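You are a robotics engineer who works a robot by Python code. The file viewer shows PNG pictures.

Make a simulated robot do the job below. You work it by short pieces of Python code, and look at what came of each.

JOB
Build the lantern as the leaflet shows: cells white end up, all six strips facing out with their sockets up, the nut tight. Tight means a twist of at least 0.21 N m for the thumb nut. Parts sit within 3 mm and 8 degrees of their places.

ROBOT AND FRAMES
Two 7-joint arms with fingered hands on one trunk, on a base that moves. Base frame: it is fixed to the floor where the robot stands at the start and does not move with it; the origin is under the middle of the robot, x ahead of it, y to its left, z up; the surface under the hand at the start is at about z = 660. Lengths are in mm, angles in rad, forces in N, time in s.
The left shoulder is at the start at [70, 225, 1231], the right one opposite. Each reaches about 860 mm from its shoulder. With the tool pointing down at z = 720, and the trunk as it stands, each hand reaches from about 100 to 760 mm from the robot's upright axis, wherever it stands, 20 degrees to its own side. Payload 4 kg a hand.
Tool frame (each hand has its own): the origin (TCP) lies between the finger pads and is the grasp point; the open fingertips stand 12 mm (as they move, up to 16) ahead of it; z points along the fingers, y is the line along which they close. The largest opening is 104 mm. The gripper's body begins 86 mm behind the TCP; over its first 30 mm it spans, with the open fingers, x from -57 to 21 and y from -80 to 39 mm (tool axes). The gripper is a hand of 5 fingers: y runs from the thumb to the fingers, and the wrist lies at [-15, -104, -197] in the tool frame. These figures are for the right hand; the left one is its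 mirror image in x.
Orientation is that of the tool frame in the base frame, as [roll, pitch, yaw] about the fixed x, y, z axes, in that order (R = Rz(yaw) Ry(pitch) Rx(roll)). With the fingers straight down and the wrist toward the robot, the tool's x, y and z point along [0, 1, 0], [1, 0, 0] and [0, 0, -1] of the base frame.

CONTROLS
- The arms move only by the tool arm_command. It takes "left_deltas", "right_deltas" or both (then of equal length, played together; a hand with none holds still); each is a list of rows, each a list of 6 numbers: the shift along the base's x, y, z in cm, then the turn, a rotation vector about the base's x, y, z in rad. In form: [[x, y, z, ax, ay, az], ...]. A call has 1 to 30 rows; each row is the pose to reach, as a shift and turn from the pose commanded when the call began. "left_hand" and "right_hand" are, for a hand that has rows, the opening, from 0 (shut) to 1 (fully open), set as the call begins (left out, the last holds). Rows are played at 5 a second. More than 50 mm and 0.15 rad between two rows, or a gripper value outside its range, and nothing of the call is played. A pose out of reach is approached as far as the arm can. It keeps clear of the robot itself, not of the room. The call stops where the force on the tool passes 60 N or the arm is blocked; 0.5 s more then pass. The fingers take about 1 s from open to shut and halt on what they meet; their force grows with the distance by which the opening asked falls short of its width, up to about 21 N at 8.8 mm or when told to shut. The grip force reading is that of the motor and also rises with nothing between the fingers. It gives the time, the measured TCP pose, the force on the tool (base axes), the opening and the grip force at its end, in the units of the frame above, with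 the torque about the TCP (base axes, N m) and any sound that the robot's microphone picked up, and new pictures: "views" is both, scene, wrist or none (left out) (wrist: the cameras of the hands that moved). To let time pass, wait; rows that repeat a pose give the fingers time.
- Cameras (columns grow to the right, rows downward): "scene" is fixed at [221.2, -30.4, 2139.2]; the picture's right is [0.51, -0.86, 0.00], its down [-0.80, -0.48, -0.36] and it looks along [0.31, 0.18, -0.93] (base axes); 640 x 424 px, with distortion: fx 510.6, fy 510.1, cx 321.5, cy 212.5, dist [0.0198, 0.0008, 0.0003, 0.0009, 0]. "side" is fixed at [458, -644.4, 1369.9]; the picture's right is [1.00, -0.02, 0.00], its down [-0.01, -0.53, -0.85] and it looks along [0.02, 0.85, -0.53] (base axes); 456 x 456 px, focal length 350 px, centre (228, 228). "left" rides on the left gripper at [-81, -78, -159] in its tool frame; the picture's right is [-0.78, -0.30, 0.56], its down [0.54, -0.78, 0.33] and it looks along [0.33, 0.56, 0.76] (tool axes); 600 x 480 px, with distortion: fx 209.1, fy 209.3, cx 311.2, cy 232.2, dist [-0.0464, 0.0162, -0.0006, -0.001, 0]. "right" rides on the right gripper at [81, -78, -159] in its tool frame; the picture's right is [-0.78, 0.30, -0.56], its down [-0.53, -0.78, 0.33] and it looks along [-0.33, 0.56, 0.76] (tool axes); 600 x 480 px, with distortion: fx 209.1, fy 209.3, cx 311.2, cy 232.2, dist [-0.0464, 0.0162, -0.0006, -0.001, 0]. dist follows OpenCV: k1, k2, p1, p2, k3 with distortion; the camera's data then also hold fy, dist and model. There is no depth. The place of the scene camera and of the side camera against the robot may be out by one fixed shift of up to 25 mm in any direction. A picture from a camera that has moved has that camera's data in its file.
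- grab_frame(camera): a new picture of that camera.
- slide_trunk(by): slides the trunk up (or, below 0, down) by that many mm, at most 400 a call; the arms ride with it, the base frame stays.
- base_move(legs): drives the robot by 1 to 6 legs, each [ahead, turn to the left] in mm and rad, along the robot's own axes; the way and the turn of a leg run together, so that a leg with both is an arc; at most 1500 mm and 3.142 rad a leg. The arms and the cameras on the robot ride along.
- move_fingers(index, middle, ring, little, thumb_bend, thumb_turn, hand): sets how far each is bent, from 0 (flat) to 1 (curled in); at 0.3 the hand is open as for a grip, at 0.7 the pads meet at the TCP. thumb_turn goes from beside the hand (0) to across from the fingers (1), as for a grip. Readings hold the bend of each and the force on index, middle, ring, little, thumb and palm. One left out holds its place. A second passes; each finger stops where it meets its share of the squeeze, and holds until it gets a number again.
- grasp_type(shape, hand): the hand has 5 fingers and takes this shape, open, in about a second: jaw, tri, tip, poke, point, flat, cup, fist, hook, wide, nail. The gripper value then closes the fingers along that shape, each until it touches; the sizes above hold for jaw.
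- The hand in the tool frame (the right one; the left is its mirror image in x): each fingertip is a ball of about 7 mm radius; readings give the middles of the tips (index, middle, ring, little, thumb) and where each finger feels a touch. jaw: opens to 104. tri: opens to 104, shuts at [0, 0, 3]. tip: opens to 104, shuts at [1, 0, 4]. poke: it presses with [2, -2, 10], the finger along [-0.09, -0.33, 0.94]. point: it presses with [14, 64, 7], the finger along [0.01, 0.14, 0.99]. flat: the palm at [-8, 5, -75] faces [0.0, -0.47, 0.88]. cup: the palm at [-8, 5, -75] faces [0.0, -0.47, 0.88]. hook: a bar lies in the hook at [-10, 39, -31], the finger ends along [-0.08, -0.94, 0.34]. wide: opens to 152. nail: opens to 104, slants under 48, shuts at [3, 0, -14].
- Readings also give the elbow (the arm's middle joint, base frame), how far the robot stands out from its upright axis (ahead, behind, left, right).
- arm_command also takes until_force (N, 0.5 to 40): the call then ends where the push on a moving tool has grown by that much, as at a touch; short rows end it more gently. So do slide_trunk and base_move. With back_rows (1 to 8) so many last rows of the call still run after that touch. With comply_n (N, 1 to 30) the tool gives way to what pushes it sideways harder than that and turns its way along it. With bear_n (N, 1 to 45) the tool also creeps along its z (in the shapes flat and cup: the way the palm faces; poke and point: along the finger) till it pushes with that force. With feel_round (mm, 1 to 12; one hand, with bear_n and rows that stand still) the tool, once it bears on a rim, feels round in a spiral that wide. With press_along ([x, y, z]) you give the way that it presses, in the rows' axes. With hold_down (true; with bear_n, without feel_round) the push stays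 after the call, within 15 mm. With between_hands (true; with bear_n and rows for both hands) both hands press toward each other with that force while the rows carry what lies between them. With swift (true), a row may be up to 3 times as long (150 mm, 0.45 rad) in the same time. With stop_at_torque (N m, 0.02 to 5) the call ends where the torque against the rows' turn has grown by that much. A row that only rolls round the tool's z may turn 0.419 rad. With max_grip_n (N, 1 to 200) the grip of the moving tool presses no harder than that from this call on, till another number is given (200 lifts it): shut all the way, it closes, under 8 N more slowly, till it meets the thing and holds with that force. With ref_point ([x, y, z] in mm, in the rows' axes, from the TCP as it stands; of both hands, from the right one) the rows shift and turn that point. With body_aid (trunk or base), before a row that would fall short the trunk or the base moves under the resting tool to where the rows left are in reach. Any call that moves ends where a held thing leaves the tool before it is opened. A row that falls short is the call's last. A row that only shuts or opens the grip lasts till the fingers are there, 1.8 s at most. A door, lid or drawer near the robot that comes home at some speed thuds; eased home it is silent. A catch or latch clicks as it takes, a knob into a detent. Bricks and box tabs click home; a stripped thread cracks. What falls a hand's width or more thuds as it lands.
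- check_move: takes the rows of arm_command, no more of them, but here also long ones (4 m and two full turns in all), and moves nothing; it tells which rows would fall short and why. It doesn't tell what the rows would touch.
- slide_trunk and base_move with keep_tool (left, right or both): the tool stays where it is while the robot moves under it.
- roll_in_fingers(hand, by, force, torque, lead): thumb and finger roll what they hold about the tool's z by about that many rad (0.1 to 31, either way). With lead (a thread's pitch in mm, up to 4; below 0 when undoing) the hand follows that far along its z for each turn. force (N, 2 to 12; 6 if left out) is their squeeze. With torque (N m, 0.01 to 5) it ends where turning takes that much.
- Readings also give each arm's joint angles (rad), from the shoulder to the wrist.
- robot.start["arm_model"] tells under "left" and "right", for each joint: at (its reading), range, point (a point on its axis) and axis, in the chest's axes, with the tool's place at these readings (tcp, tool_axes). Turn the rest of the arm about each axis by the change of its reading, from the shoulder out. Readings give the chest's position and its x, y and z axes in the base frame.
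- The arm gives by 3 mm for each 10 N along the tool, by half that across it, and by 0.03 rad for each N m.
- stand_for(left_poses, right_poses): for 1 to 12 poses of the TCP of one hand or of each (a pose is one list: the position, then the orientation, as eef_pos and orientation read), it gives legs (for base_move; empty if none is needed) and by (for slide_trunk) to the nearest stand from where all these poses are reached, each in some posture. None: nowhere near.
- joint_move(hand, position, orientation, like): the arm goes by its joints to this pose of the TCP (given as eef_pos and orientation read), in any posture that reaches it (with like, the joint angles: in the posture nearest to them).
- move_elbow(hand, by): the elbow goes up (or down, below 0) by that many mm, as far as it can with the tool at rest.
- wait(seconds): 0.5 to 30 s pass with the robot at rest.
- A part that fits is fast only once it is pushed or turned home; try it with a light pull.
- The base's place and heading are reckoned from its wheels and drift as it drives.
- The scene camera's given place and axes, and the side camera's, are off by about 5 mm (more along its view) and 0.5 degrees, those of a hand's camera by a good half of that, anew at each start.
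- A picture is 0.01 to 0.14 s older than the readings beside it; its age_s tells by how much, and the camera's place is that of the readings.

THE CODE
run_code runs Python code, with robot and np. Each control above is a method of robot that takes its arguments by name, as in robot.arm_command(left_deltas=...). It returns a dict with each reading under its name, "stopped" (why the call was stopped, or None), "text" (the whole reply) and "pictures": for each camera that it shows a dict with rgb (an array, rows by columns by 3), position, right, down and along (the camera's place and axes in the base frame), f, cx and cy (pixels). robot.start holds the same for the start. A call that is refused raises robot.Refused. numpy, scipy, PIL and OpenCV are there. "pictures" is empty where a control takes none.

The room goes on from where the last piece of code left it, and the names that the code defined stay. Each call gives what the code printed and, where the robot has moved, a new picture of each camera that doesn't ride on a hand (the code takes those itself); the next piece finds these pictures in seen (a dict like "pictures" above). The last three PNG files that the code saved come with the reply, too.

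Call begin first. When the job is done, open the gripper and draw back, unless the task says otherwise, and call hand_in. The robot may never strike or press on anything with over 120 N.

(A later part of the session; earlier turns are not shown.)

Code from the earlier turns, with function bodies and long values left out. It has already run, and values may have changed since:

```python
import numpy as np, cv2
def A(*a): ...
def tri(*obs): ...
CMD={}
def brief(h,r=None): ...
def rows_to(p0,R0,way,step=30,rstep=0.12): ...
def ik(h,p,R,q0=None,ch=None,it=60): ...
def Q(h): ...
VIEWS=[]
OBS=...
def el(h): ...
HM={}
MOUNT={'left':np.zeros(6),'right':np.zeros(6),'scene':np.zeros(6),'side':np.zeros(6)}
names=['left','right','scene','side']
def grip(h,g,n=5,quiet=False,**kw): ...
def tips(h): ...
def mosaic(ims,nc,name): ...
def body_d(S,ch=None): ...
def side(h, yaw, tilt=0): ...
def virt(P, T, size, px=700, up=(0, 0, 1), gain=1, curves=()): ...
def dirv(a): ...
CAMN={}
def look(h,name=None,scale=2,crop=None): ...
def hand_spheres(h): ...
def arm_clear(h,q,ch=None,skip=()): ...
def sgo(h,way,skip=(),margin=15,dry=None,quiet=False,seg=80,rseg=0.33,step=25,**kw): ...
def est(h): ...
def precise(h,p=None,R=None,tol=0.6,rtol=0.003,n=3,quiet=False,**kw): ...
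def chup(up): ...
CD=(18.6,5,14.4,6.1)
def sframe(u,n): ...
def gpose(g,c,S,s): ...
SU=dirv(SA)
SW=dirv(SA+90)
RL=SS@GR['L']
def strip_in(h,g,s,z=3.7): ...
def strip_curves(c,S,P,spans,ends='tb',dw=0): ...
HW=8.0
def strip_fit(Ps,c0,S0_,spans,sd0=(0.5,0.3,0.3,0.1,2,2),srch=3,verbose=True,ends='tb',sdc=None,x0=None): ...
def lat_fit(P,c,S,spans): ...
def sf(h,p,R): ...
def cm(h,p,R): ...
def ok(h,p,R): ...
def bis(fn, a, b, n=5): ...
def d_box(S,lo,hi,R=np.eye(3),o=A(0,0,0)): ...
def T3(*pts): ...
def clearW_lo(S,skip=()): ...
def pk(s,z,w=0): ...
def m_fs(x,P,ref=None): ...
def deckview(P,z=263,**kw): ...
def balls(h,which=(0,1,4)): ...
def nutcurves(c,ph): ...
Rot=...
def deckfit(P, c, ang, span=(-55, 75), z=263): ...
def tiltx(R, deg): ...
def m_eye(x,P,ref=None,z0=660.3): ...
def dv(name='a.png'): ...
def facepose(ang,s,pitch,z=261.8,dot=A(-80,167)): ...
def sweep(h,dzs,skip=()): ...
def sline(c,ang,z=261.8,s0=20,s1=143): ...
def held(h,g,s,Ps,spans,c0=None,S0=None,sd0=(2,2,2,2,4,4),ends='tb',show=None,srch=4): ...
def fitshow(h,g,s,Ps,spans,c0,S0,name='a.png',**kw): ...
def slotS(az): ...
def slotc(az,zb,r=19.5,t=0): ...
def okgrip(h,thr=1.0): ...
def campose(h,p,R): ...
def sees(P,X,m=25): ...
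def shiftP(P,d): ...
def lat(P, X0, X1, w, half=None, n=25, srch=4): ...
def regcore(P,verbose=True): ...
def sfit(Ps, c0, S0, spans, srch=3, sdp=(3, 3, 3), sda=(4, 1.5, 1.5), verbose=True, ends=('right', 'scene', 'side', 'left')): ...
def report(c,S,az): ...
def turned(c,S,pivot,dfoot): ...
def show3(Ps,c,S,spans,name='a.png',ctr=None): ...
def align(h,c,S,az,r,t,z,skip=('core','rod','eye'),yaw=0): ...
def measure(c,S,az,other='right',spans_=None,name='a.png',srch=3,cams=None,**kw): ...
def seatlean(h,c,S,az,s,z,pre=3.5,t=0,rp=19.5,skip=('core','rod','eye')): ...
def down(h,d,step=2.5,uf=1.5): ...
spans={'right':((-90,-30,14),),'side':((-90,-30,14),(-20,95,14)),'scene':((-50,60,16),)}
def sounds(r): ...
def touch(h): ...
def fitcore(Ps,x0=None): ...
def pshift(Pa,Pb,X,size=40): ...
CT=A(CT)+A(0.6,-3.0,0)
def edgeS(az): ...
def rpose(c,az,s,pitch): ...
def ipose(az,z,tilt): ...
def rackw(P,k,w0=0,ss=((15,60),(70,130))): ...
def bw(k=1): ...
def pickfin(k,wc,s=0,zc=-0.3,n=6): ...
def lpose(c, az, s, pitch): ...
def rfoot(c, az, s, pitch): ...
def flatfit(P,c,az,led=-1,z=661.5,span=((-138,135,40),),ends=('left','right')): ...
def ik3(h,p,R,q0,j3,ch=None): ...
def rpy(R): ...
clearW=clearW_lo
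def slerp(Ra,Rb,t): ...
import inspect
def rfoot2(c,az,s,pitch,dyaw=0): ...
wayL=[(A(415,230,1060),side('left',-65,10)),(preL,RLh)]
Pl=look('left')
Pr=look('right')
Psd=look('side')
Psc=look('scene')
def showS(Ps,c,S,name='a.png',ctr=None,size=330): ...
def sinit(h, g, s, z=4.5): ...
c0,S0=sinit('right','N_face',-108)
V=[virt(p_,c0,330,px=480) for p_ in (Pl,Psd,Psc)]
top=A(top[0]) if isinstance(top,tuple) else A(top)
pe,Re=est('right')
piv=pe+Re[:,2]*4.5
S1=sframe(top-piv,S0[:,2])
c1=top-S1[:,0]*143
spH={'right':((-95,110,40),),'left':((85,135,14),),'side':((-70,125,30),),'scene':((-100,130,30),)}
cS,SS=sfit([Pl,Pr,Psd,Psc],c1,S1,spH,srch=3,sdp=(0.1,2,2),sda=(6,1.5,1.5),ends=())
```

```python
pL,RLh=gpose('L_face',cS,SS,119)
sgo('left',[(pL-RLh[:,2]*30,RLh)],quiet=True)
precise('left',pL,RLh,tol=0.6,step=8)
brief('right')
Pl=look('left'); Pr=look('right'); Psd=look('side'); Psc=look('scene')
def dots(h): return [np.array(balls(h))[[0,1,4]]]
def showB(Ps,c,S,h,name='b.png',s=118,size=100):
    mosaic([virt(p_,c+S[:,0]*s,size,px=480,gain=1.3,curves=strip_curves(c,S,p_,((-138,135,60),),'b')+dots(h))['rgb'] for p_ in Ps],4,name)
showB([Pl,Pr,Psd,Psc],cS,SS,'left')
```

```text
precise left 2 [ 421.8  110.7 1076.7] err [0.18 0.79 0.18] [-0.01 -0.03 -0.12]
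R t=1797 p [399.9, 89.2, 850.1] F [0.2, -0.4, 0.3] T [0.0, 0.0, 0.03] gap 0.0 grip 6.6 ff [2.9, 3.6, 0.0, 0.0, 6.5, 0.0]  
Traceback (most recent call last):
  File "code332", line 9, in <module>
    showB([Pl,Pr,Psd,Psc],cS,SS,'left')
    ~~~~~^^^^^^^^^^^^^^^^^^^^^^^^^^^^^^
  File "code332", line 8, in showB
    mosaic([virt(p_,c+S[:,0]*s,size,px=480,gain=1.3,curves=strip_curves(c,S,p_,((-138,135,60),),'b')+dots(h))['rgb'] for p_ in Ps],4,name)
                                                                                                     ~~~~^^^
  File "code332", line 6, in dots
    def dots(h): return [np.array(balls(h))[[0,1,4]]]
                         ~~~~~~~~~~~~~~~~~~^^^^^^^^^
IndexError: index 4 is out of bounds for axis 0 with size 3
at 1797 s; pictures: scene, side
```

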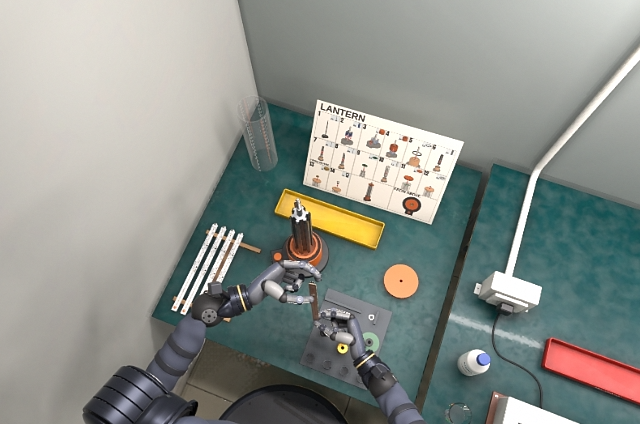

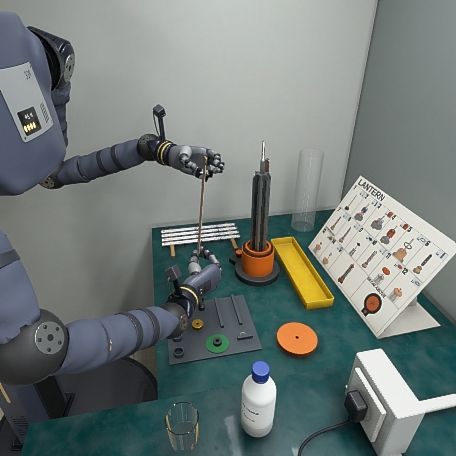

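```python
def dots(h): return [np.array(balls(h))]
spH={'right':((-95,100,40),),'left':((105,135,14),),'side':((-70,100,30),),'scene':((-100,130,30),)}
cS2,SS2=sfit([Pl,Pr,Psd,Psc],cS,SS,spH,srch=3,sdp=(0.1,2,2),sda=(6,1.5,1.5),ends=())
def intool(h,c,S):
    pe,Re=est(h); s=(pe-c)@S[:,0]; g=c+S[:,0]*s; print(h,'s %.1f'%s,'strip in tool',((g-pe)@Re).round(1),'u',(S[:,0]@Re).round(3),'n',(S[:,2]@Re).round(3)); return s
intool('left',cS,SS); intool('left',cS2,SS2)
showB([Pl,Pr,Psd,Psc],cS2,SS2,'left')
```

```text
fit [-0.   -0.76  0.78 -0.63  0.35 -0.64  1.48  0.26 -0.14 -0.22] n 214 med px 0.02
left s 119.3 strip in tool [ 0.  -0.3  4.2] u [-1.  0.  0.] n [ 0.     1.    -0.002]
left s 119.3 strip in tool [ 0.  -1.2  0.5] u [-1.    -0.006 -0.011] n [-0.006  1.     0.009]
at 1797 s; pictures: b.png
```

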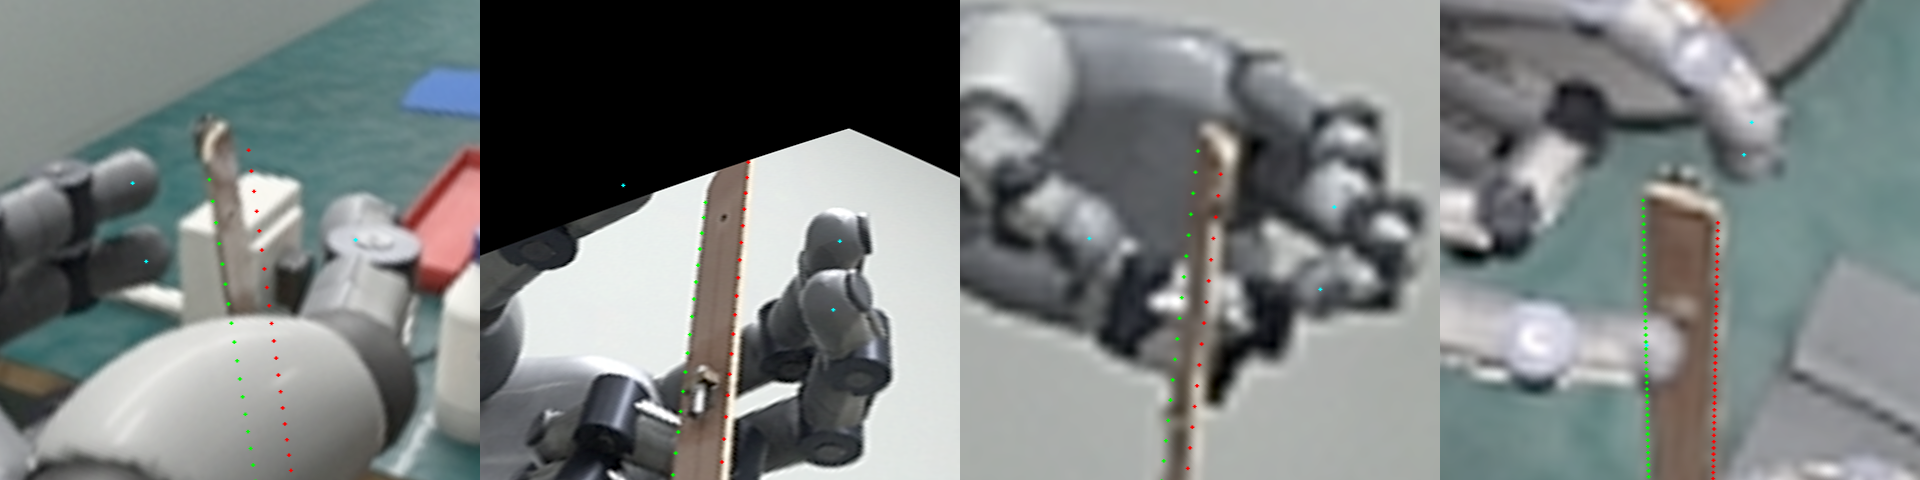

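```python
pe,Re=est('left')
precise('left',pe-Re[:,2]*1.8,RLh,tol=0.5)
grip('left',0.12,n=4,max_grip_n=7)
grip('left',0.0,n=8,max_grip_n=7); print(touch('left')); print(touch('right')); brief('right')
Pl=look('left'); Pr=look('right'); Psd=look('side'); Psc=look('scene')
showB([Pl,Pr,Psd,Psc],cS2,SS2,'left')
```

```text
precise left 1 [ 421.6  113.2 1076.8] err [-0.06  0.09 -0.35] [ 0.02 -0.02 -0.09]
L t=1800 p [421.0, 113.5, 1076.4] F [-0.2, 0.9, -0.3] T [-0.02, 0.05, 0.0] gap 14.0 grip 0.0 ff [0.0, 0.0, 0.1, 0.0, 0.1, 0.0]  
L t=1802 p [421.0, 113.5, 1076.4] F [0.5, 0.0, 0.6] T [0.01, 0.02, 0.01] gap 0.1 grip 6.8 ff [2.4, 4.5, 0.1, 0.1, 6.8, 0.0]  
[[2.4, 4.5, 0.1, 0.1, 6.8, 0.0], [[-7.9, 5.0, 4.2], [7.7, 4.8, 3.2], [25.2, -5.2, -64.9], [35.7, -6.1, -69.7], [-0.3, -8.7, 2.9]], [[-8.5, -0.1, 4.9], [7.8, 0.3, 4.0], None, None, [0.0, -2.2, 3.3]]]
[[2.9, 3.5, 0.0, 0.1, 6.5, 0.0], [[9.0, 7.2, 3.2], [-8.6, 5.3, 4.2], [-24.8, -3.8, -66.1], [-36.2, -5.8, -70.5], [0.1, -7.7, 2.1]], [[8.8, 1.8, 4.3], [-8.1, -0.6, 3.5], None, None, [0.1, -1.0, 3.5]]]
R t=1802 p [399.8, 89.1, 850.1] F [-0.3, 0.6, 0.0] T [0.01, 0.02, -0.01] gap 0.0 grip 5.3 ff [2.9, 3.5, 0.0, 0.1, 6.5, 0.0]
at 1803 s; pictures: scene, side, b.png
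```

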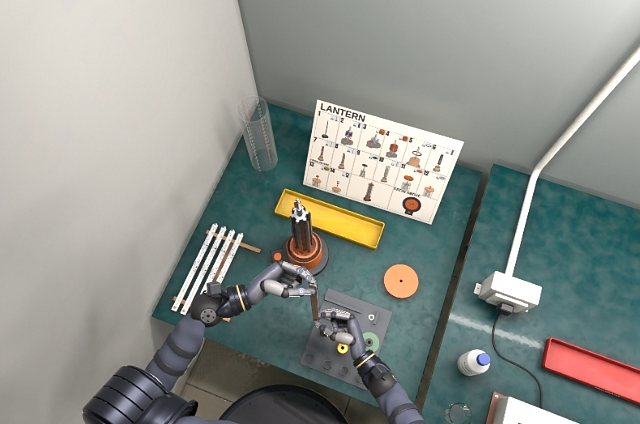

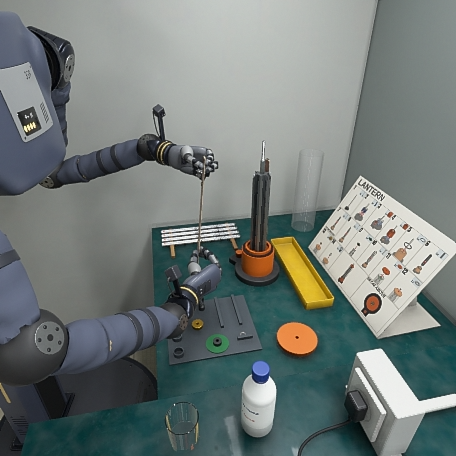

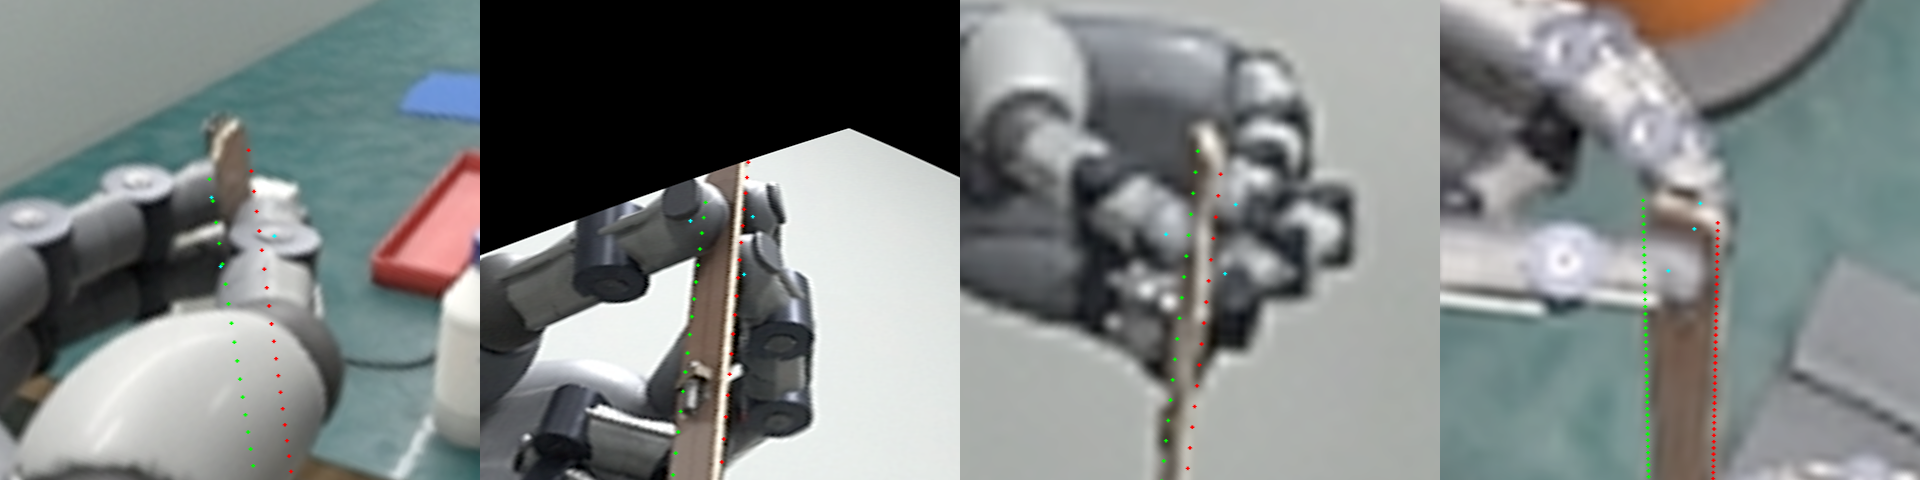

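```python
r=grip('right',0.1,n=4); print(touch('left'),sounds(r))
assert touch('left')[0][4]>3
r=grip('right',0.35,n=4)
pe,Re=CMD['right']
sgo('right',[(pe-Re[:,2]*70,Re)],step=15,quiet=True)
print(touch('left'))
Pl=look('left'); Pr=look('right'); Psd=look('side'); Psc=look('scene')
c0,S0=sinit('left','L_face',119,4)
spL={'right':((-138,90,40),),'left':((-100,60,14),),'side':((-138,90,30),),'scene':((-138,90,30),)}
showS([Pl,Pr,Psd,Psc],c0,S0)
```

```text
R t=1805 p [399.8, 89.2, 850.1] F [-0.2, 0.7, -0.4] T [0.02, 0.06, -0.01] gap 9.0 grip 0.1 ff [0.0, 0.0, 0.0, 0.0, 0.0, 0.1]  
[[2.7, 3.9, 0.0, 0.0, 6.5, 0.0], [[-7.9, 5.0, 4.2], [7.7, 4.8, 3.2], [25.2, -5.2, -64.9], [37.1, -6.7, -69.6], [-0.3, -8.7, 2.9]], [[-8.0, -0.8, 3.3], [8.6, 0.0, 3.8], None, None, [0.3, -1.5, 2.8]]] []
R t=1806 p [399.8, 89.2, 850.1] F [0.5, -0.1, 0.0] T [0.03, -0.01, 0.04] gap 33.0 grip 0.0 ff [0.0, 0.0, 0.0, 0.1, 0.0, 0.1]  
[[3.0, 3.9, 0.0, 0.0, 6.8, 0.1], [[-9.8, 6.5, 4.1], [9.2, 3.4, 4.2], [25.2, -5.2, -64.9], [37.1, -6.7, -69.6], [-0.1, -7.8, 3.3]], [[-9.7, 0.6, 4.1], [8.2, -0.9, 3.1], None, None, [-0.7, -2.6, 2.7]]]
at 1809 s; pictures: scene, side, a.png
```

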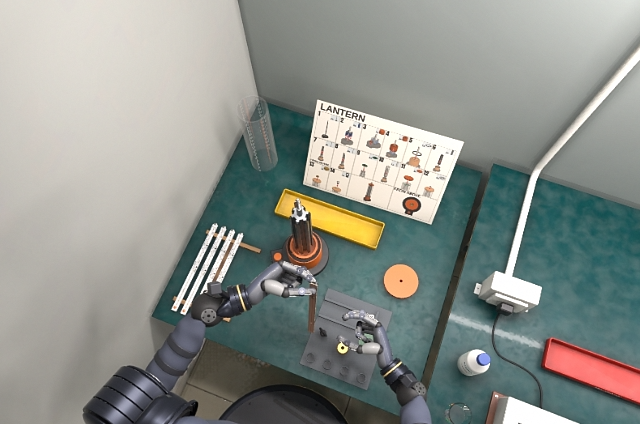

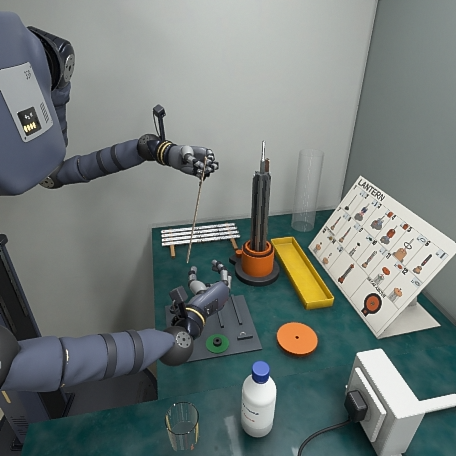

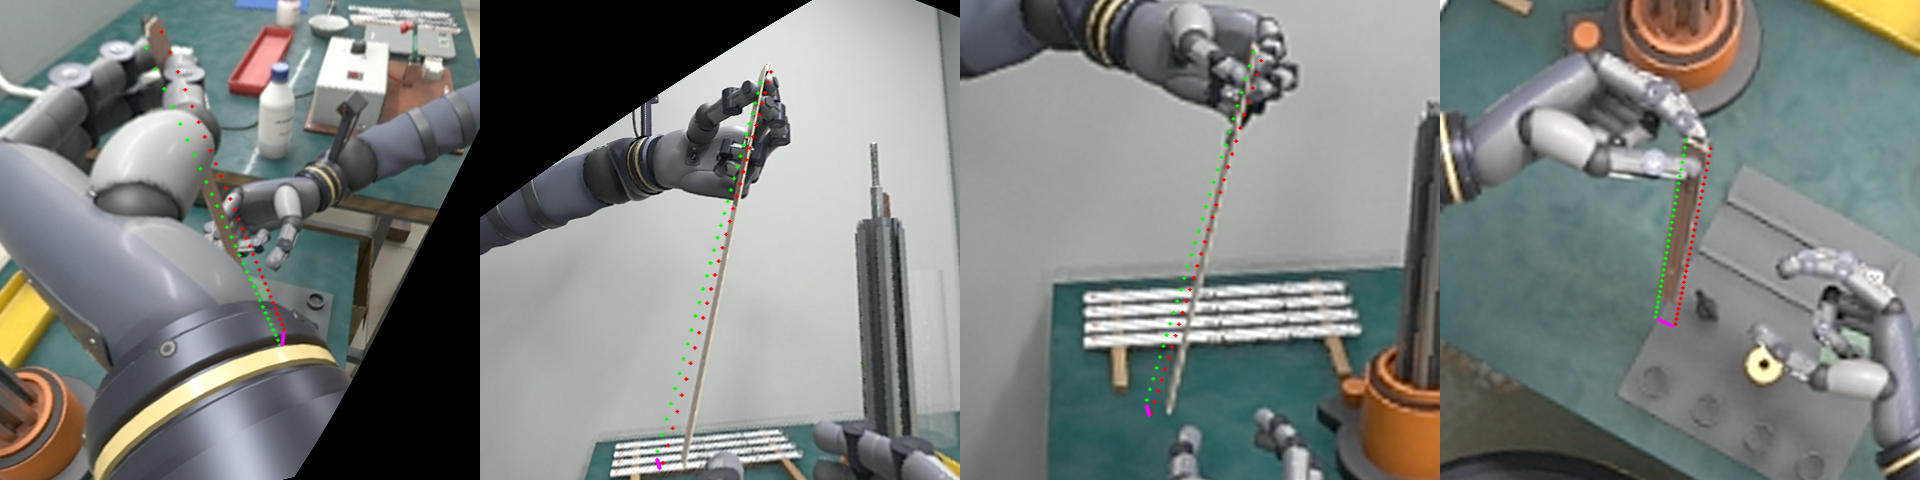

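```python
V=[virt(p_,c0,330,px=480) for p_ in (Pr,Psd,Psc)]
ft=tri((V[0],(206,465)),(V[1],(209,413)),(V[2],(231,312))); print(ft)
pe,Re=est('left'); piv=pe+Re[:,2]*4+Re[:,1]*-1
print(np.linalg.norm(ft[0]-piv))
S1=sframe(piv-ft[0],S0[:,2]); c1=piv-S1[:,0]*119
cS,SS=sfit([Pr,Psd,Psc],c1,S1,spL,srch=3,sdp=(2,2,2),sda=(6,1.5,1.5),ends=('right','scene'))
intool('left',cS,SS)
showS([Pl,Pr,Psd,Psc],cS,SS)
print({k:(v if not hasattr(v,'shape') else v.round(1)) for k,v in OBS.items()} if isinstance(OBS,dict) else OBS)
```

```text
(array([368.273,  82.309, 822.972]), array([2.8, 1.8, 4.5]))
260.0454712413159
fit [ 0.75 -8.46  1.92 -8.97  0.67  1.63  0.11  0.69 -0.52] n 208 med px 0.01
left s 118.4 strip in tool [-0.2 -2.7  2.7] u [-0.996  0.089  0.022] n [0.091 0.984 0.156]
{'tube': ((np.float64(771.8), np.float64(528.6)), 43, 961), 'rod': (array([571.8, 240.2]), 6, 1092), 'base': (array([572.3, 241. ]), 71, 683), 'bottle': ((514, -297), 45, 900), 'glass': ((387, -319), 45, 820), 'box': ((765, -330), 100, 895), 'tray1': ((680, 350), 50, 693), 'tray2': ((700, 240), 50, 693), 'tray3': ((725, 110), 50, 693), 'mat': ((430, 10), 110, 690), 'dev': ((430, -520), 140, 880), 'eye': ((400.7, 73.9), 18, 712), 'knob': (array([515.595, 302.903]), 12, 700), 'housing': (array([572.1, 240.6]), 50, 756), 'lip': (array([572.1, 240.6]), 39.5, 766), 'core': (array([571.8, 240.5]), 27, 1006), 'tops': (array([571.8, 241.4]), 24, 1045)}
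at 1809 s; pictures: a.png
```

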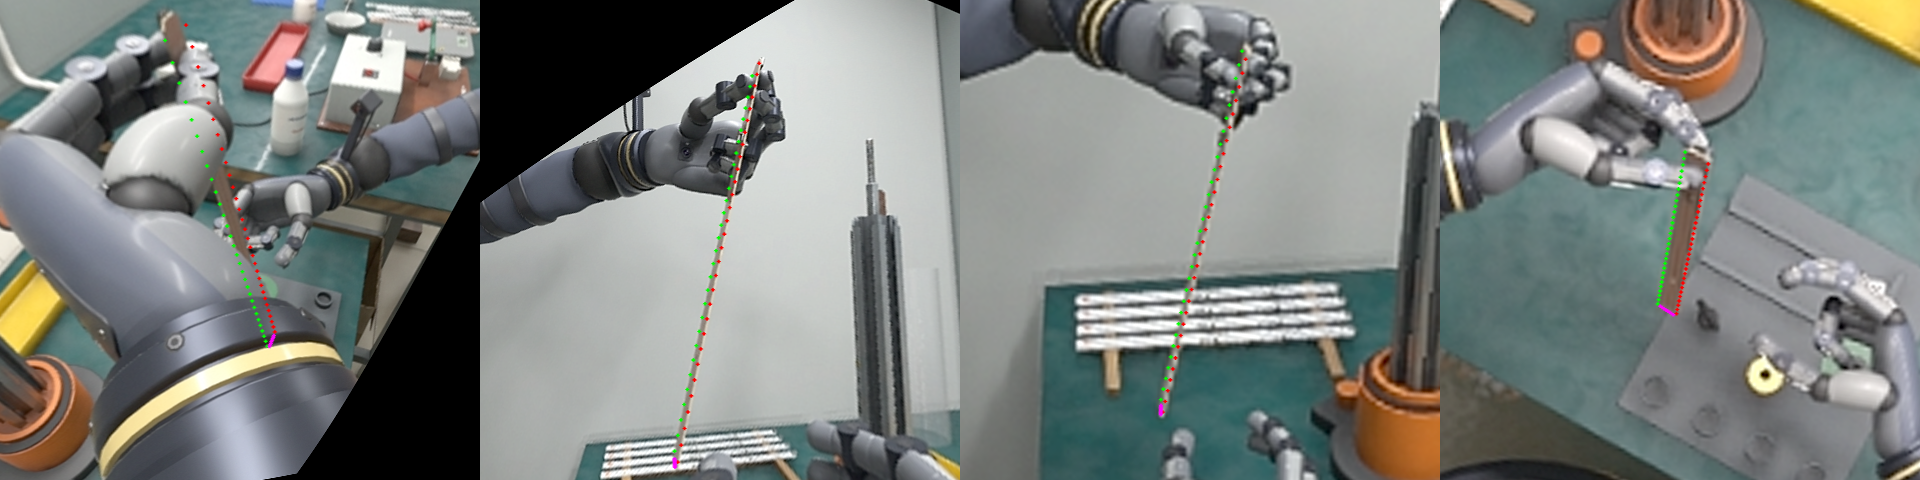

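```python
def sethold(h,c,S):
    pe,Re=est(h); HOLD[h]=(Re.T@(c-pe),Re.T@S)
def held(h,pR_=None):
    pe,Re=pR_ or est(h); g,Si=HOLD[h]; return pe+Re@g,Re@Si
def hpose(h,c,S):
    g,Si=HOLD[h]; R=S@Si.T; return (A(c)-R@g,R)
def hclear(h,way,start=None,skip=(),ch=None):
    st=start or CMD[h]; best=(1e9,'')
    for pp,RR in rows_to(*st,way,15,0.06):
        c,S=held(h,(pp,RR)); Sp=np.c_[c+np.linspace(-137,137,25)[:,None]*S[:,0],np.full(25,8.)]
        m=clearW(Sp,skip); best=min(best,(round(float(m[0]),1),m[1]),(round(float(body_d(Sp,ch)),1),'body'))
    return best
HOLD={}
sethold('left',cS,SS)
az=344.3
ch=chup(90)
out=[]
X=np.array([A(CT)+A(0,0,-50),A(CT)+dirv(az)*35+A(0,0,0),A(CT)+dirv(az)*35+A(0,0,90),A(CT)+dirv(az+180)*30])
for x in range(440,720,30):
  for y in (140,170,200,230):
    for z in (900,940,980):
      for zd in (70,85,100,115):
        for tl in (0,-15):
          p=A(x,y,z); R=side('right',zd,tl); Pc=campose('right',p,R)
          if not sees(Pc,X): continue
          H=hand_spheres('right'); S=np.c_[H[:,:3]@R.T+p,H[:,3]]
          if clearW(S)[0]<35: continue
          d=Pc['position']-A(CT); out.append((np.linalg.norm(d),np.degrees(np.arctan2(d[1],d[0]))%360,d[2],x,y,z,zd,tl))
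out.sort(); n=0
for o in out:
    q,e=ik('right',A(*o[3:6]),side('right',o[6],o[7]),Q('right'),ch)
    if e<1e-3:
        print(np.round(o).astype(int),q.round(2),np.round(arm_clear('right',q,ch))); n+=1
    if n>14: break
```

```text
[206 256  55 650 170 980  70   0] [ 0.57 -0.34 -0.32  0.42 -0.26  0.5   1.7 ] [137.  63.]
[234 258  55 650 140 980  70   0] [ 0.48 -0.31 -0.2   0.6  -0.59  0.46  1.93] [133.  42.]
[236 251  15 620 140 940  70   0] [ 0.46 -0.32 -0.15  0.46 -0.53  0.59  1.8 ] [132.  37.]
[242 251  55 620 140 980  70   0] [ 0.34 -0.28 -0.27  0.81 -0.63  0.38  1.99] [124.   4.]
[247 263  55 590 170 980 100   0] [ 0.7  -0.19 -0.71  0.32 -0.58  0.82  2.33] [153. 100.]
[247 244  15 590 140 940  70   0] [ 0.3  -0.3  -0.22  0.71 -0.57  0.5   1.86] [121.  -7.]
[253 244  55 590 140 980  70   0] [ 0.23 -0.26 -0.32  0.97 -0.65  0.33  2.02] [117. -23.]
[253 225  15 440 230 940 100   0] [ 0.25 -0.14 -0.77  0.88 -0.67  0.54  2.25] [124.  -4.]
[254 238  15 440 200 940 115   0] [ 0.44 -0.06 -0.92  0.73 -0.66  0.79  2.42] [142.  48.]
[255 229  15 530 170 940  70   0] [ 0.11 -0.34 -0.28  0.9  -0.56  0.45  1.78] [101. -45.]
[256 229 -25 530 170 900  70   0] [ 0.24 -0.34 -0.28  0.58 -0.36  0.63  1.61] [114. -25.]
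[257 253  15 500 170 940 115   0] [ 0.66 -0.18 -0.85  0.25 -0.6   1.05  2.33] [150.  89.]
[257 234  15 470 200 940 100   0] [ 0.32 -0.09 -0.76  0.84 -0.64  0.59  2.29] [132.  18.]
[258 234 -25 470 200 900 100   0] [ 0.4  -0.2  -0.67  0.48 -0.59  0.79  2.11] [131.  20.]
[259 225  55 440 230 980 100   0] [ 0.25 -0.05 -0.86  1.1  -0.7   0.39  2.39] [129.  14.]
at 1809 s; pictures: none, as the robot has not moved
```

```python
pI,RI=hpose('left',slotc(az,1022,r=40),slotS(az)); pD,_=hpose('left',slotc(az,1052-118.4-141.7),slotS(az))
print(pI,pD)
p0,R0=CMD['left']
for up in (0,30,60):
    ch=chup(up); print('up',up)
    pM,RM=hpose('left',A(470,130,1165),slotS(0)); pN,RN=hpose('left',A(590,150,1165),slotS(az))
    w=[(pM,RM),(pN,RN),(pI,RI)]
    res2=sgo('left',w,dry=(Q('left'),(p0+A(0,0,up),R0),ch))
    print(hclear('left',w,start=(p0+A(0,0,up),R0),ch=ch,skip=('tops',)))
    res3=sgo('left',[(pD,RI)],dry=res2[:3],skip=('core','rod','eye','tops'))
    n=0
    for o in out:
        if o[1]<245: continue
        q,e=ik('right',A(*o[3:6]),side('right',o[6],o[7]),Q('right'),ch)
        if e<1e-3 and arm_clear('right',q,ch)[1]>40 and q[3]>0.45:
            print('   ',np.round(o).astype(int),q.round(2),np.round(arm_clear('right',q,ch))); n+=1
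        if n>4: break
```

```text
[ 613.291  232.938 1282.091] [ 593.556  238.485 1051.991]
up 0
dry [ 613.  233. 1282.] (94.8, 'lwall') 0 elbow moves [] [ 0.72  0.5   0.09  1.42  1.8  -1.25  0.58] elbow [ 278.  385. 1087.] arm/body 96 229
(16.3, 'core')
dry [ 594.  238. 1052.] (95.8, 'lwall') 0 elbow moves [] [ 0.44  0.37  0.17  1.13  1.88 -1.34 -0.  ] elbow [ 220.  348. 1021.] arm/body 99 169
    [214 256  12 650 170 980  70 -15] [ 0.49 -0.34 -0.32  0.69 -0.28  0.51  1.86] [131.  41.]
    [222 267  15 650 170 940  85   0] [ 0.63 -0.18 -0.59  0.64 -0.62  0.44  2.36] [149.  84.]
    [228 267  55 650 170 980  85   0] [ 0.62 -0.09 -0.72  0.87 -0.67  0.28  2.56] [153.  91.]
    [228 275  55 680 170 980  85   0] [ 0.72 -0.17 -0.64  0.63 -0.64  0.4   2.48] [156. 108.]
    [237 267  12 650 170 980  85 -15] [ 0.66 -0.26 -0.44  0.49 -0.47  0.69  2.25] [147.  88.]
up 30
dry [ 613.  233. 1282.] (93.7, 'lwall') 0 elbow moves [] [ 0.67  0.5   0.08  1.41  1.83 -1.24  0.51] elbow [ 267.  384. 1106.] arm/body 95 223
(16.3, 'core')
dry [ 594.  238. 1052.] (95.8, 'lwall') 0 elbow moves [] [ 0.44  0.37  0.15  1.03  1.91 -1.36 -0.1 ] elbow [ 222.  346. 1051.] arm/body 99 168
    [199 256  15 650 170 940  70   0] [ 0.49 -0.34 -0.27  0.62 -0.46  0.39  1.84] [132.  42.]
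    [228 267  55 650 170 980  85   0] [ 0.62 -0.16 -0.62  0.71 -0.63  0.4   2.41] [150.  84.]
    [241 263  15 590 170 940 100   0] [ 0.64 -0.11 -0.76  0.57 -0.62  0.69  2.46] [140.  94.]
    [243 258  12 650 140 980  70 -15] [ 0.49 -0.33 -0.2   0.61 -0.45  0.63  1.96] [133.  43.]
    [245 270  55 620 170 980 100   0] [ 0.73 -0.09 -0.8   0.59 -0.62  0.65  2.57] [146. 114.]
up 60
dry [ 613.  233. 1282.] (93.1, 'lwall') 0 elbow moves [] [ 0.62  0.49  0.08  1.38  1.86 -1.23  0.43] elbow [ 257.  383. 1126.] arm/body 95 216
(16.3, 'core')
dry [ 594.  238. 1052.] (95.8, 'lwall') 0 elbow moves [] [ 0.46  0.36  0.13  0.91  1.93 -1.38 -0.21] elbow [ 227.  344. 1083.] arm/body 99 169
    [228 267  55 650 170 980  85   0] [ 0.67 -0.23 -0.51  0.46 -0.59  0.55  2.24] [149.  91.]
    [228 258  15 650 140 940  70   0] [ 0.52 -0.32 -0.16  0.5  -0.56  0.51  1.88] [135.  51.]
    [247 263  55 590 170 980 100   0] [ 0.63 -0.08 -0.79  0.65 -0.63  0.65  2.5 ] [154.  94.]
    [255 261  15 620 140 940  85   0] [ 0.55 -0.16 -0.52  0.54 -0.57  0.6   2.21] [146.  68.]
    [257 253  15 500 170 940 115   0] [ 0.58 -0.04 -0.92  0.65 -0.64  0.87  2.51] [139.  86.]
at 1809 s; pictures: none, as the robot has not moved
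```

```python
pM,RM=hpose('left',A(470,130,1165),slotS(0)); pN,RN=hpose('left',A(595,150,1165),slotS(az))
for w in [(pM,RM),(pN,RN),(pI,RI)]:
    sgo('left',[w],step=15,quiet=True); print(touch('left')[0],Q('left').round(2)); assert touch('left')[0][4]>3
wR=[(A(560,40,920),side('right',90,0)),(A(650,170,940),side('right',85,0))]
res=sgo('right',wR,dry=(Q('right'),CMD['right'],None))
```

```text
[3.4, 3.3, 0.0, 0.0, 6.7, 0.0] [ 0.25  0.42  0.14  2.35  1.2  -0.96  1.25]
[3.4, 3.5, 0.0, 0.0, 6.8, 0.0] [ 0.66  0.41  0.    1.63  1.66 -1.1   0.71]
[3.0, 3.7, 0.0, 0.1, 6.6, 0.0] [ 0.73  0.49  0.09  1.41  1.8  -1.26  0.57]
dry [650. 170. 940.] (34.7, 'glass') 0.0 elbow moves [-15, 10] [ 0.61 -0.2  -0.52  0.64 -0.74  0.46  2.4 ] elbow [ 271. -150. 1036.] arm/body 147 80
at 1818 s; pictures: scene, side
```

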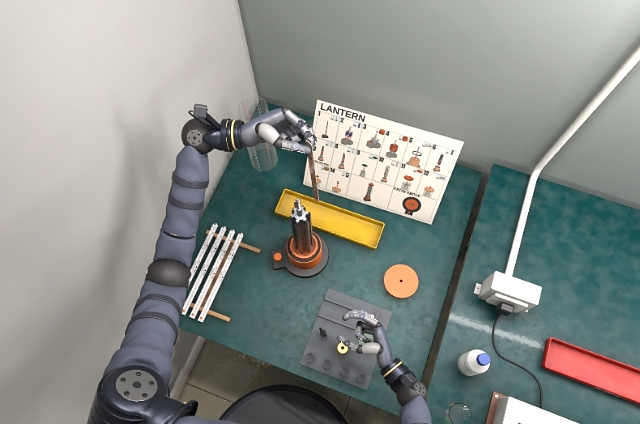

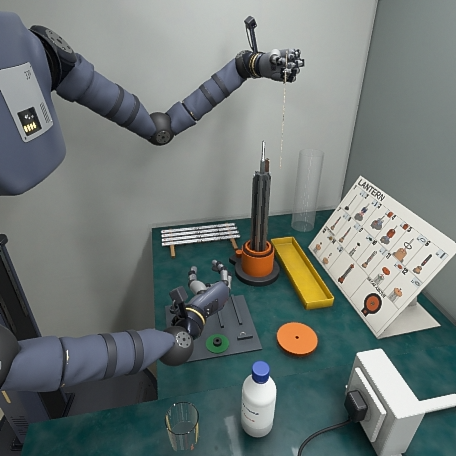

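```python
pe,Re=CMD['right']
wR=[(pe+A(10,0,70),Re),(A(560,60,940),side('right',90,0)),(A(652,168,940),side('right',85,0))]
for w in wR: sgo('right',[w],quiet=True)
brief('right'); el('right')
cS,SS=held('left'); report(cS,SS,az)
Pr=look('right'); Psd=look('side'); Psc=look('scene')
print(spans)
showS([Pr,Psd,Psc],cS,SS)
show3([Pr,Psd,Psc],cS,SS,{k:((-138,100,60),) for k in ('right','side','scene')},'b.png')
```

```text
R t=1824 p [652.0, 166.5, 940.3] F [-0.1, -0.6, 0.0] T [0.01, -0.01, -0.02] gap 33.1 grip 0.1 ff [0.0, 0.0, 0.0, 0.0, 0.1, 0.0]  
  q [ 0.667 -0.148 -0.705  0.609 -0.426  0.447  2.288] elbow [282.5, -162.3, 1046.3] out [711.0, 270.0, 497.0, 308.0] chest z 1289.5 clear (np.float64(52.663562815887474), 'core')
Traceback (most recent call last):
  File "code340", line 5, in <module>
    cS,SS=held('left'); report(cS,SS,az)
          ~~~~^^^^^^^^
  File "code337", line 4, in held
    pe,Re=pR_ or est(h); g,Si=HOLD[h]; return pe+Re@g,Re@Si
                 ~~~^^^
  File "code73", line 4, in est
    pr=grab(h); Rc=camR(pr)@RN[h].T
                            ~~^^^
IndexError: only integers, slices (`:`), ellipsis (`...`), numpy.newaxis (`None`) and integer or boolean arrays are valid indices
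at 1824 s; pictures: scene, side
```

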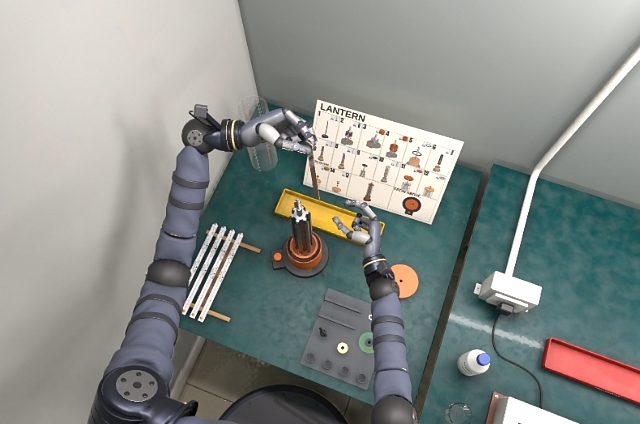

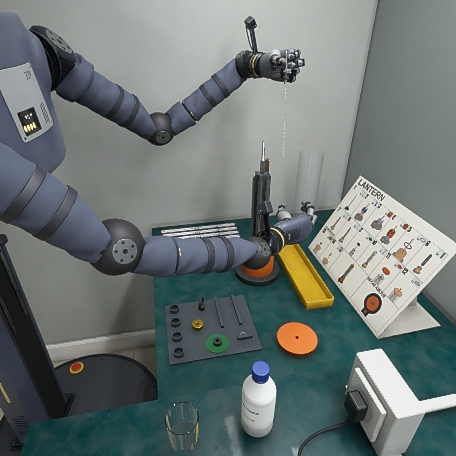

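```python
import types, dis
used={}
for n,f in list(globals().items()):
    if isinstance(f,types.FunctionType) and f.__globals__ is globals():
        def names(c):
            s=set(i.argval for i in dis.get_instructions(c) if i.opname=='LOAD_GLOBAL')
            for k in c.co_consts:
                if isinstance(k,types.CodeType): s|=names(k)
            return s
        for g in names(f.__code__):
            if g in globals() and not callable(globals()[g]) and not isinstance(globals()[g],types.ModuleType): used.setdefault(g,[]).append(n)
print({k:v[:4] for k,v in used.items()})
```

```text
{'ST': ['pose', 'upd', 'brief', 'path'], 'CMD': ['sync', 'path', 'rel', 'chk'], 'robot': ['path', 'chk', 'grab', 'shape'], 'AM': ['fk', 'ik', 'leafview', 'plan_view'], 'VIEWS': ['campose', 'look'], 'ln': ['d_leaf', 'd_leafedge'], 'ley': ['d_leaf', 'leafview'], 'TL': ['d_leaf', 'leafview', 'cpose'], 'lex': ['d_leaf', 'leafview', 'd_leafedge'], 'LOW': ['clearW', 'clearW_lo'], 'OTHER': ['sim', 'plan_view', 'plan', 'seat_cell'], 'CAMP': ['cam2tcp'], 'HM': ['patch', 'edge_fit', 'sees'], 'MOUNT': ['fix', 'BA'], 'ALL': ['match', 'BA'], 'PT': ['match', 'BA'], 'CAMN': ['tooldat', 'fuse', 'est', 'viewof'], 'RN': ['tooldat', 'fuse', 'est', 'viewof'], 'rod': ['tpl'], 'BL_': ['d_leafedge'], 'CS': ['pick_cell'], 'CELL': ['pick_cell'], 'OBS': ['pick_cell', 'clearW_hi'], 'topT': ['held_cell', 'cell_target', 'cell_offset', 'cell_fit'], 'axT': ['held_cell', 'cell_target', 'cell_offset', 'cell_fit'], 'HOLD': ['hpose', 'held', 'sethold'], 'Rg': ['gp'], 'GREL': ['gp'], 'HS': ['m_hin', 'm_ringB', 'ringfit', 'm_ringS'], 'h': ['cpose', 'core_plumb'], 'CD': ['m_core4', 'm_core6'], 'Rc0': ['corepose'], 'CREL': ['corepose', 'core_meas'], 'PH0': ['corepose'], 'P': ['viewof', 'core_meas'], 'Pl': ['viewof',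 'core_fit'], 'ZB': ['m_rodt', 'm_coreL', 'core_fit'], 'RODT': ['m_rodt', 'm_coreL', 'core_fit', 'core_plumb'], 'CPHN': ['m_coreL', 'core_fit'], 'Pd': ['core_fit'], 'Pls': ['core_fit'], 'qL0': ['qmap'], 'qR0': ['qmap'], 'GR': ['gpose', 'strip_clear', 'strip_in'], 'SW': ['m_strip_flat', 'lp', 'rackw', 'bw'], 'SA': ['m_strip_flat', 'rackw'], 'SM0': ['m_strip_flat'], 'SM': ['lp'], 'RL': ['lp'], 'SU': ['lp'], 'HW': ['strip_pts', 'strip_curves', 'mid_off'], 'sp': ['strip_fit'], 'SPH': ['cs'], 'g': ['T3'], 'Pq': ['T3'], 'PK': ['pk'], 'FC': ['pk', 'm_fs'], 'Rp': ['pk'], 'FU': ['pk'], 'NB': ['dv'], 'CT': ['slotc', 'regcore', 'report', 'show3'], 'CPH': ['regcore', 'show3', 'fitcore'], 'spans': ['measure'], 'ZS': ['bw', 'pickfin']}
at 1824 s; pictures: none, as the robot has not moved
```

```python
RN={}
for h_ in ('left','right'):
    vs=[v for v in VIEWS if v.get('h')==h_ and 'pose' in v and 'raw0' in v]
    v=vs[-3]; RN[h_]=v['pose'][1].T@v['raw'][1]; print(h_,RN[h_].round(3), np.abs(vs[-2]['pose'][1].T@vs[-2]['raw'][1]-RN[h_]).max())
SAFE=dict(RN=dict(RN),CAMN=dict(CAMN),RL=RL.copy(),SW=SW.copy(),SU=SU.copy(),HM=HM,MOUNT=MOUNT,HW=HW,CD=CD)
cS,SS=held('left'); report(cS,SS,az)
Pr=look('right'); Psd=look('side'); Psc=look('scene')
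print(spans)
showS([Pr,Psd,Psc],cS,SS)
show3([Pr,Psd,Psc],cS,SS,{k:((-138,100,60),) for k in ('right','side','scene')},'b.png')
```

```text
left [[-0.777  0.534  0.334]
 [-0.295 -0.777  0.556]
 [ 0.557  0.333  0.761]] 2.220446049250313e-16
right [[-0.777 -0.534 -0.334]
 [ 0.295 -0.777  0.556]
 [-0.557  0.333  0.761]] 4.440892098500626e-16
foot r 42.1 t -1.0 z 17.3 | lean out -0.28 side 0.20 deg, yaw 0.0
{'right': ((-90, -30, 14),), 'side': ((-90, -30, 14), (-20, 95, 14)), 'scene': ((-50, 60, 16),)}
at 1824 s; pictures: a.png, b.png
```

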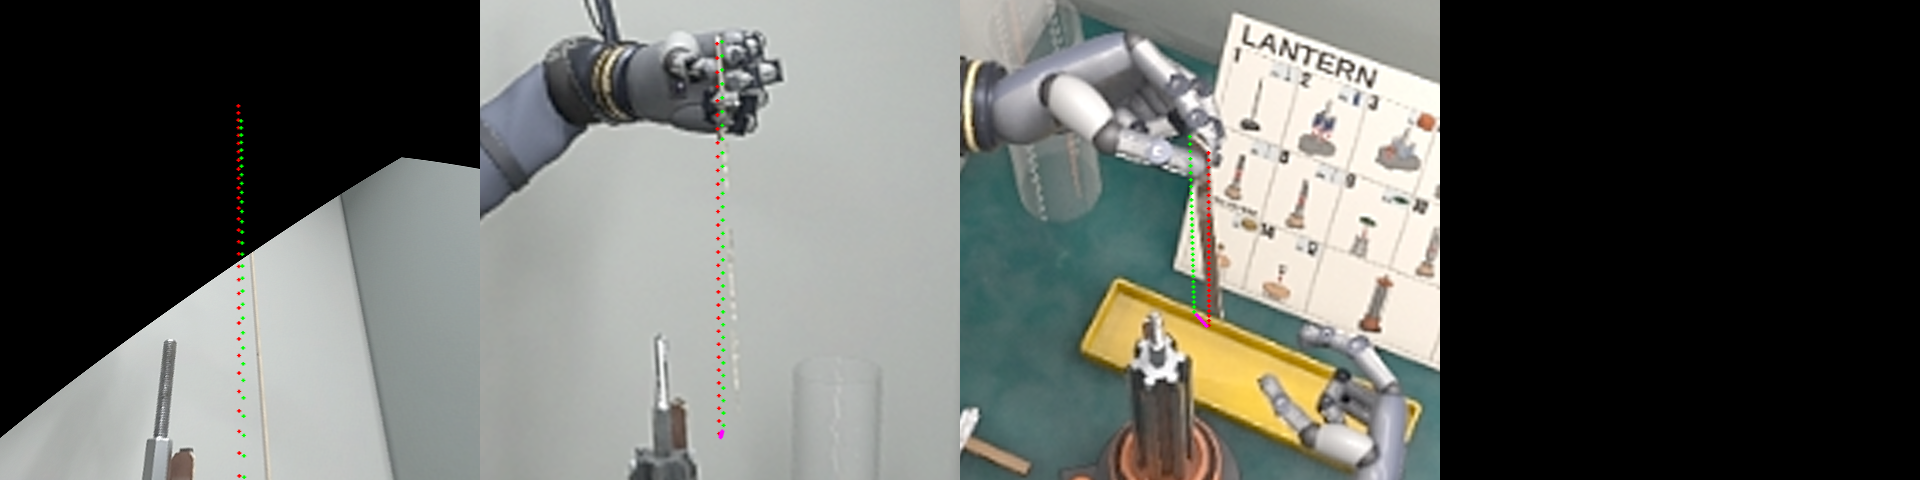

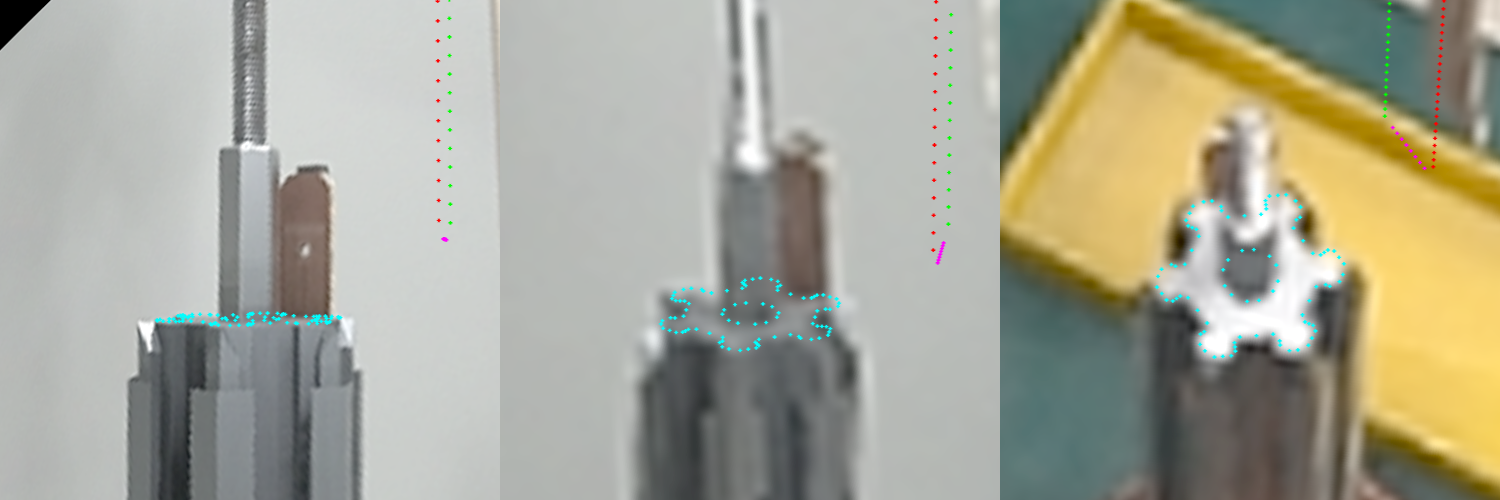

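```python
pe,Re=est('left'); piv=pe+Re[:,2]*3.5
c0,S0=turned(cS,SS,piv,dirv(az)*14)
spans={'right':((-138,-15,30),),'side':((-110,80,30),),'scene':((-138,70,40),)}
cS,SS,Ps=measure(c0,S0,az,srch=4,ends=('scene','right'))
intool('left',cS,SS)
mosaic([virt(p_,cS-SS[:,0]*110,120,px=600,gain=1.0,curves=strip_curves(cS,SS,p_,((-138,135,40),),'b'))['rgb'] for p_ in Ps],3,'b.png')
```

```text
fit [ 1.22 -1.22 -0.94 -0.48 -0.47  0.01 -0.02 -0.48 -0.27] n 199 med px 0.16
foot r 55.1 t 0.2 z 18.8 | lean out -2.89 side 0.18 deg, yaw -0.5
left s 117.2 strip in tool [-0.  -1.3  1.7] u [-0.999  0.044  0.015] n [0.046 0.985 0.165]
at 1824 s; pictures: a.png, b.png
```

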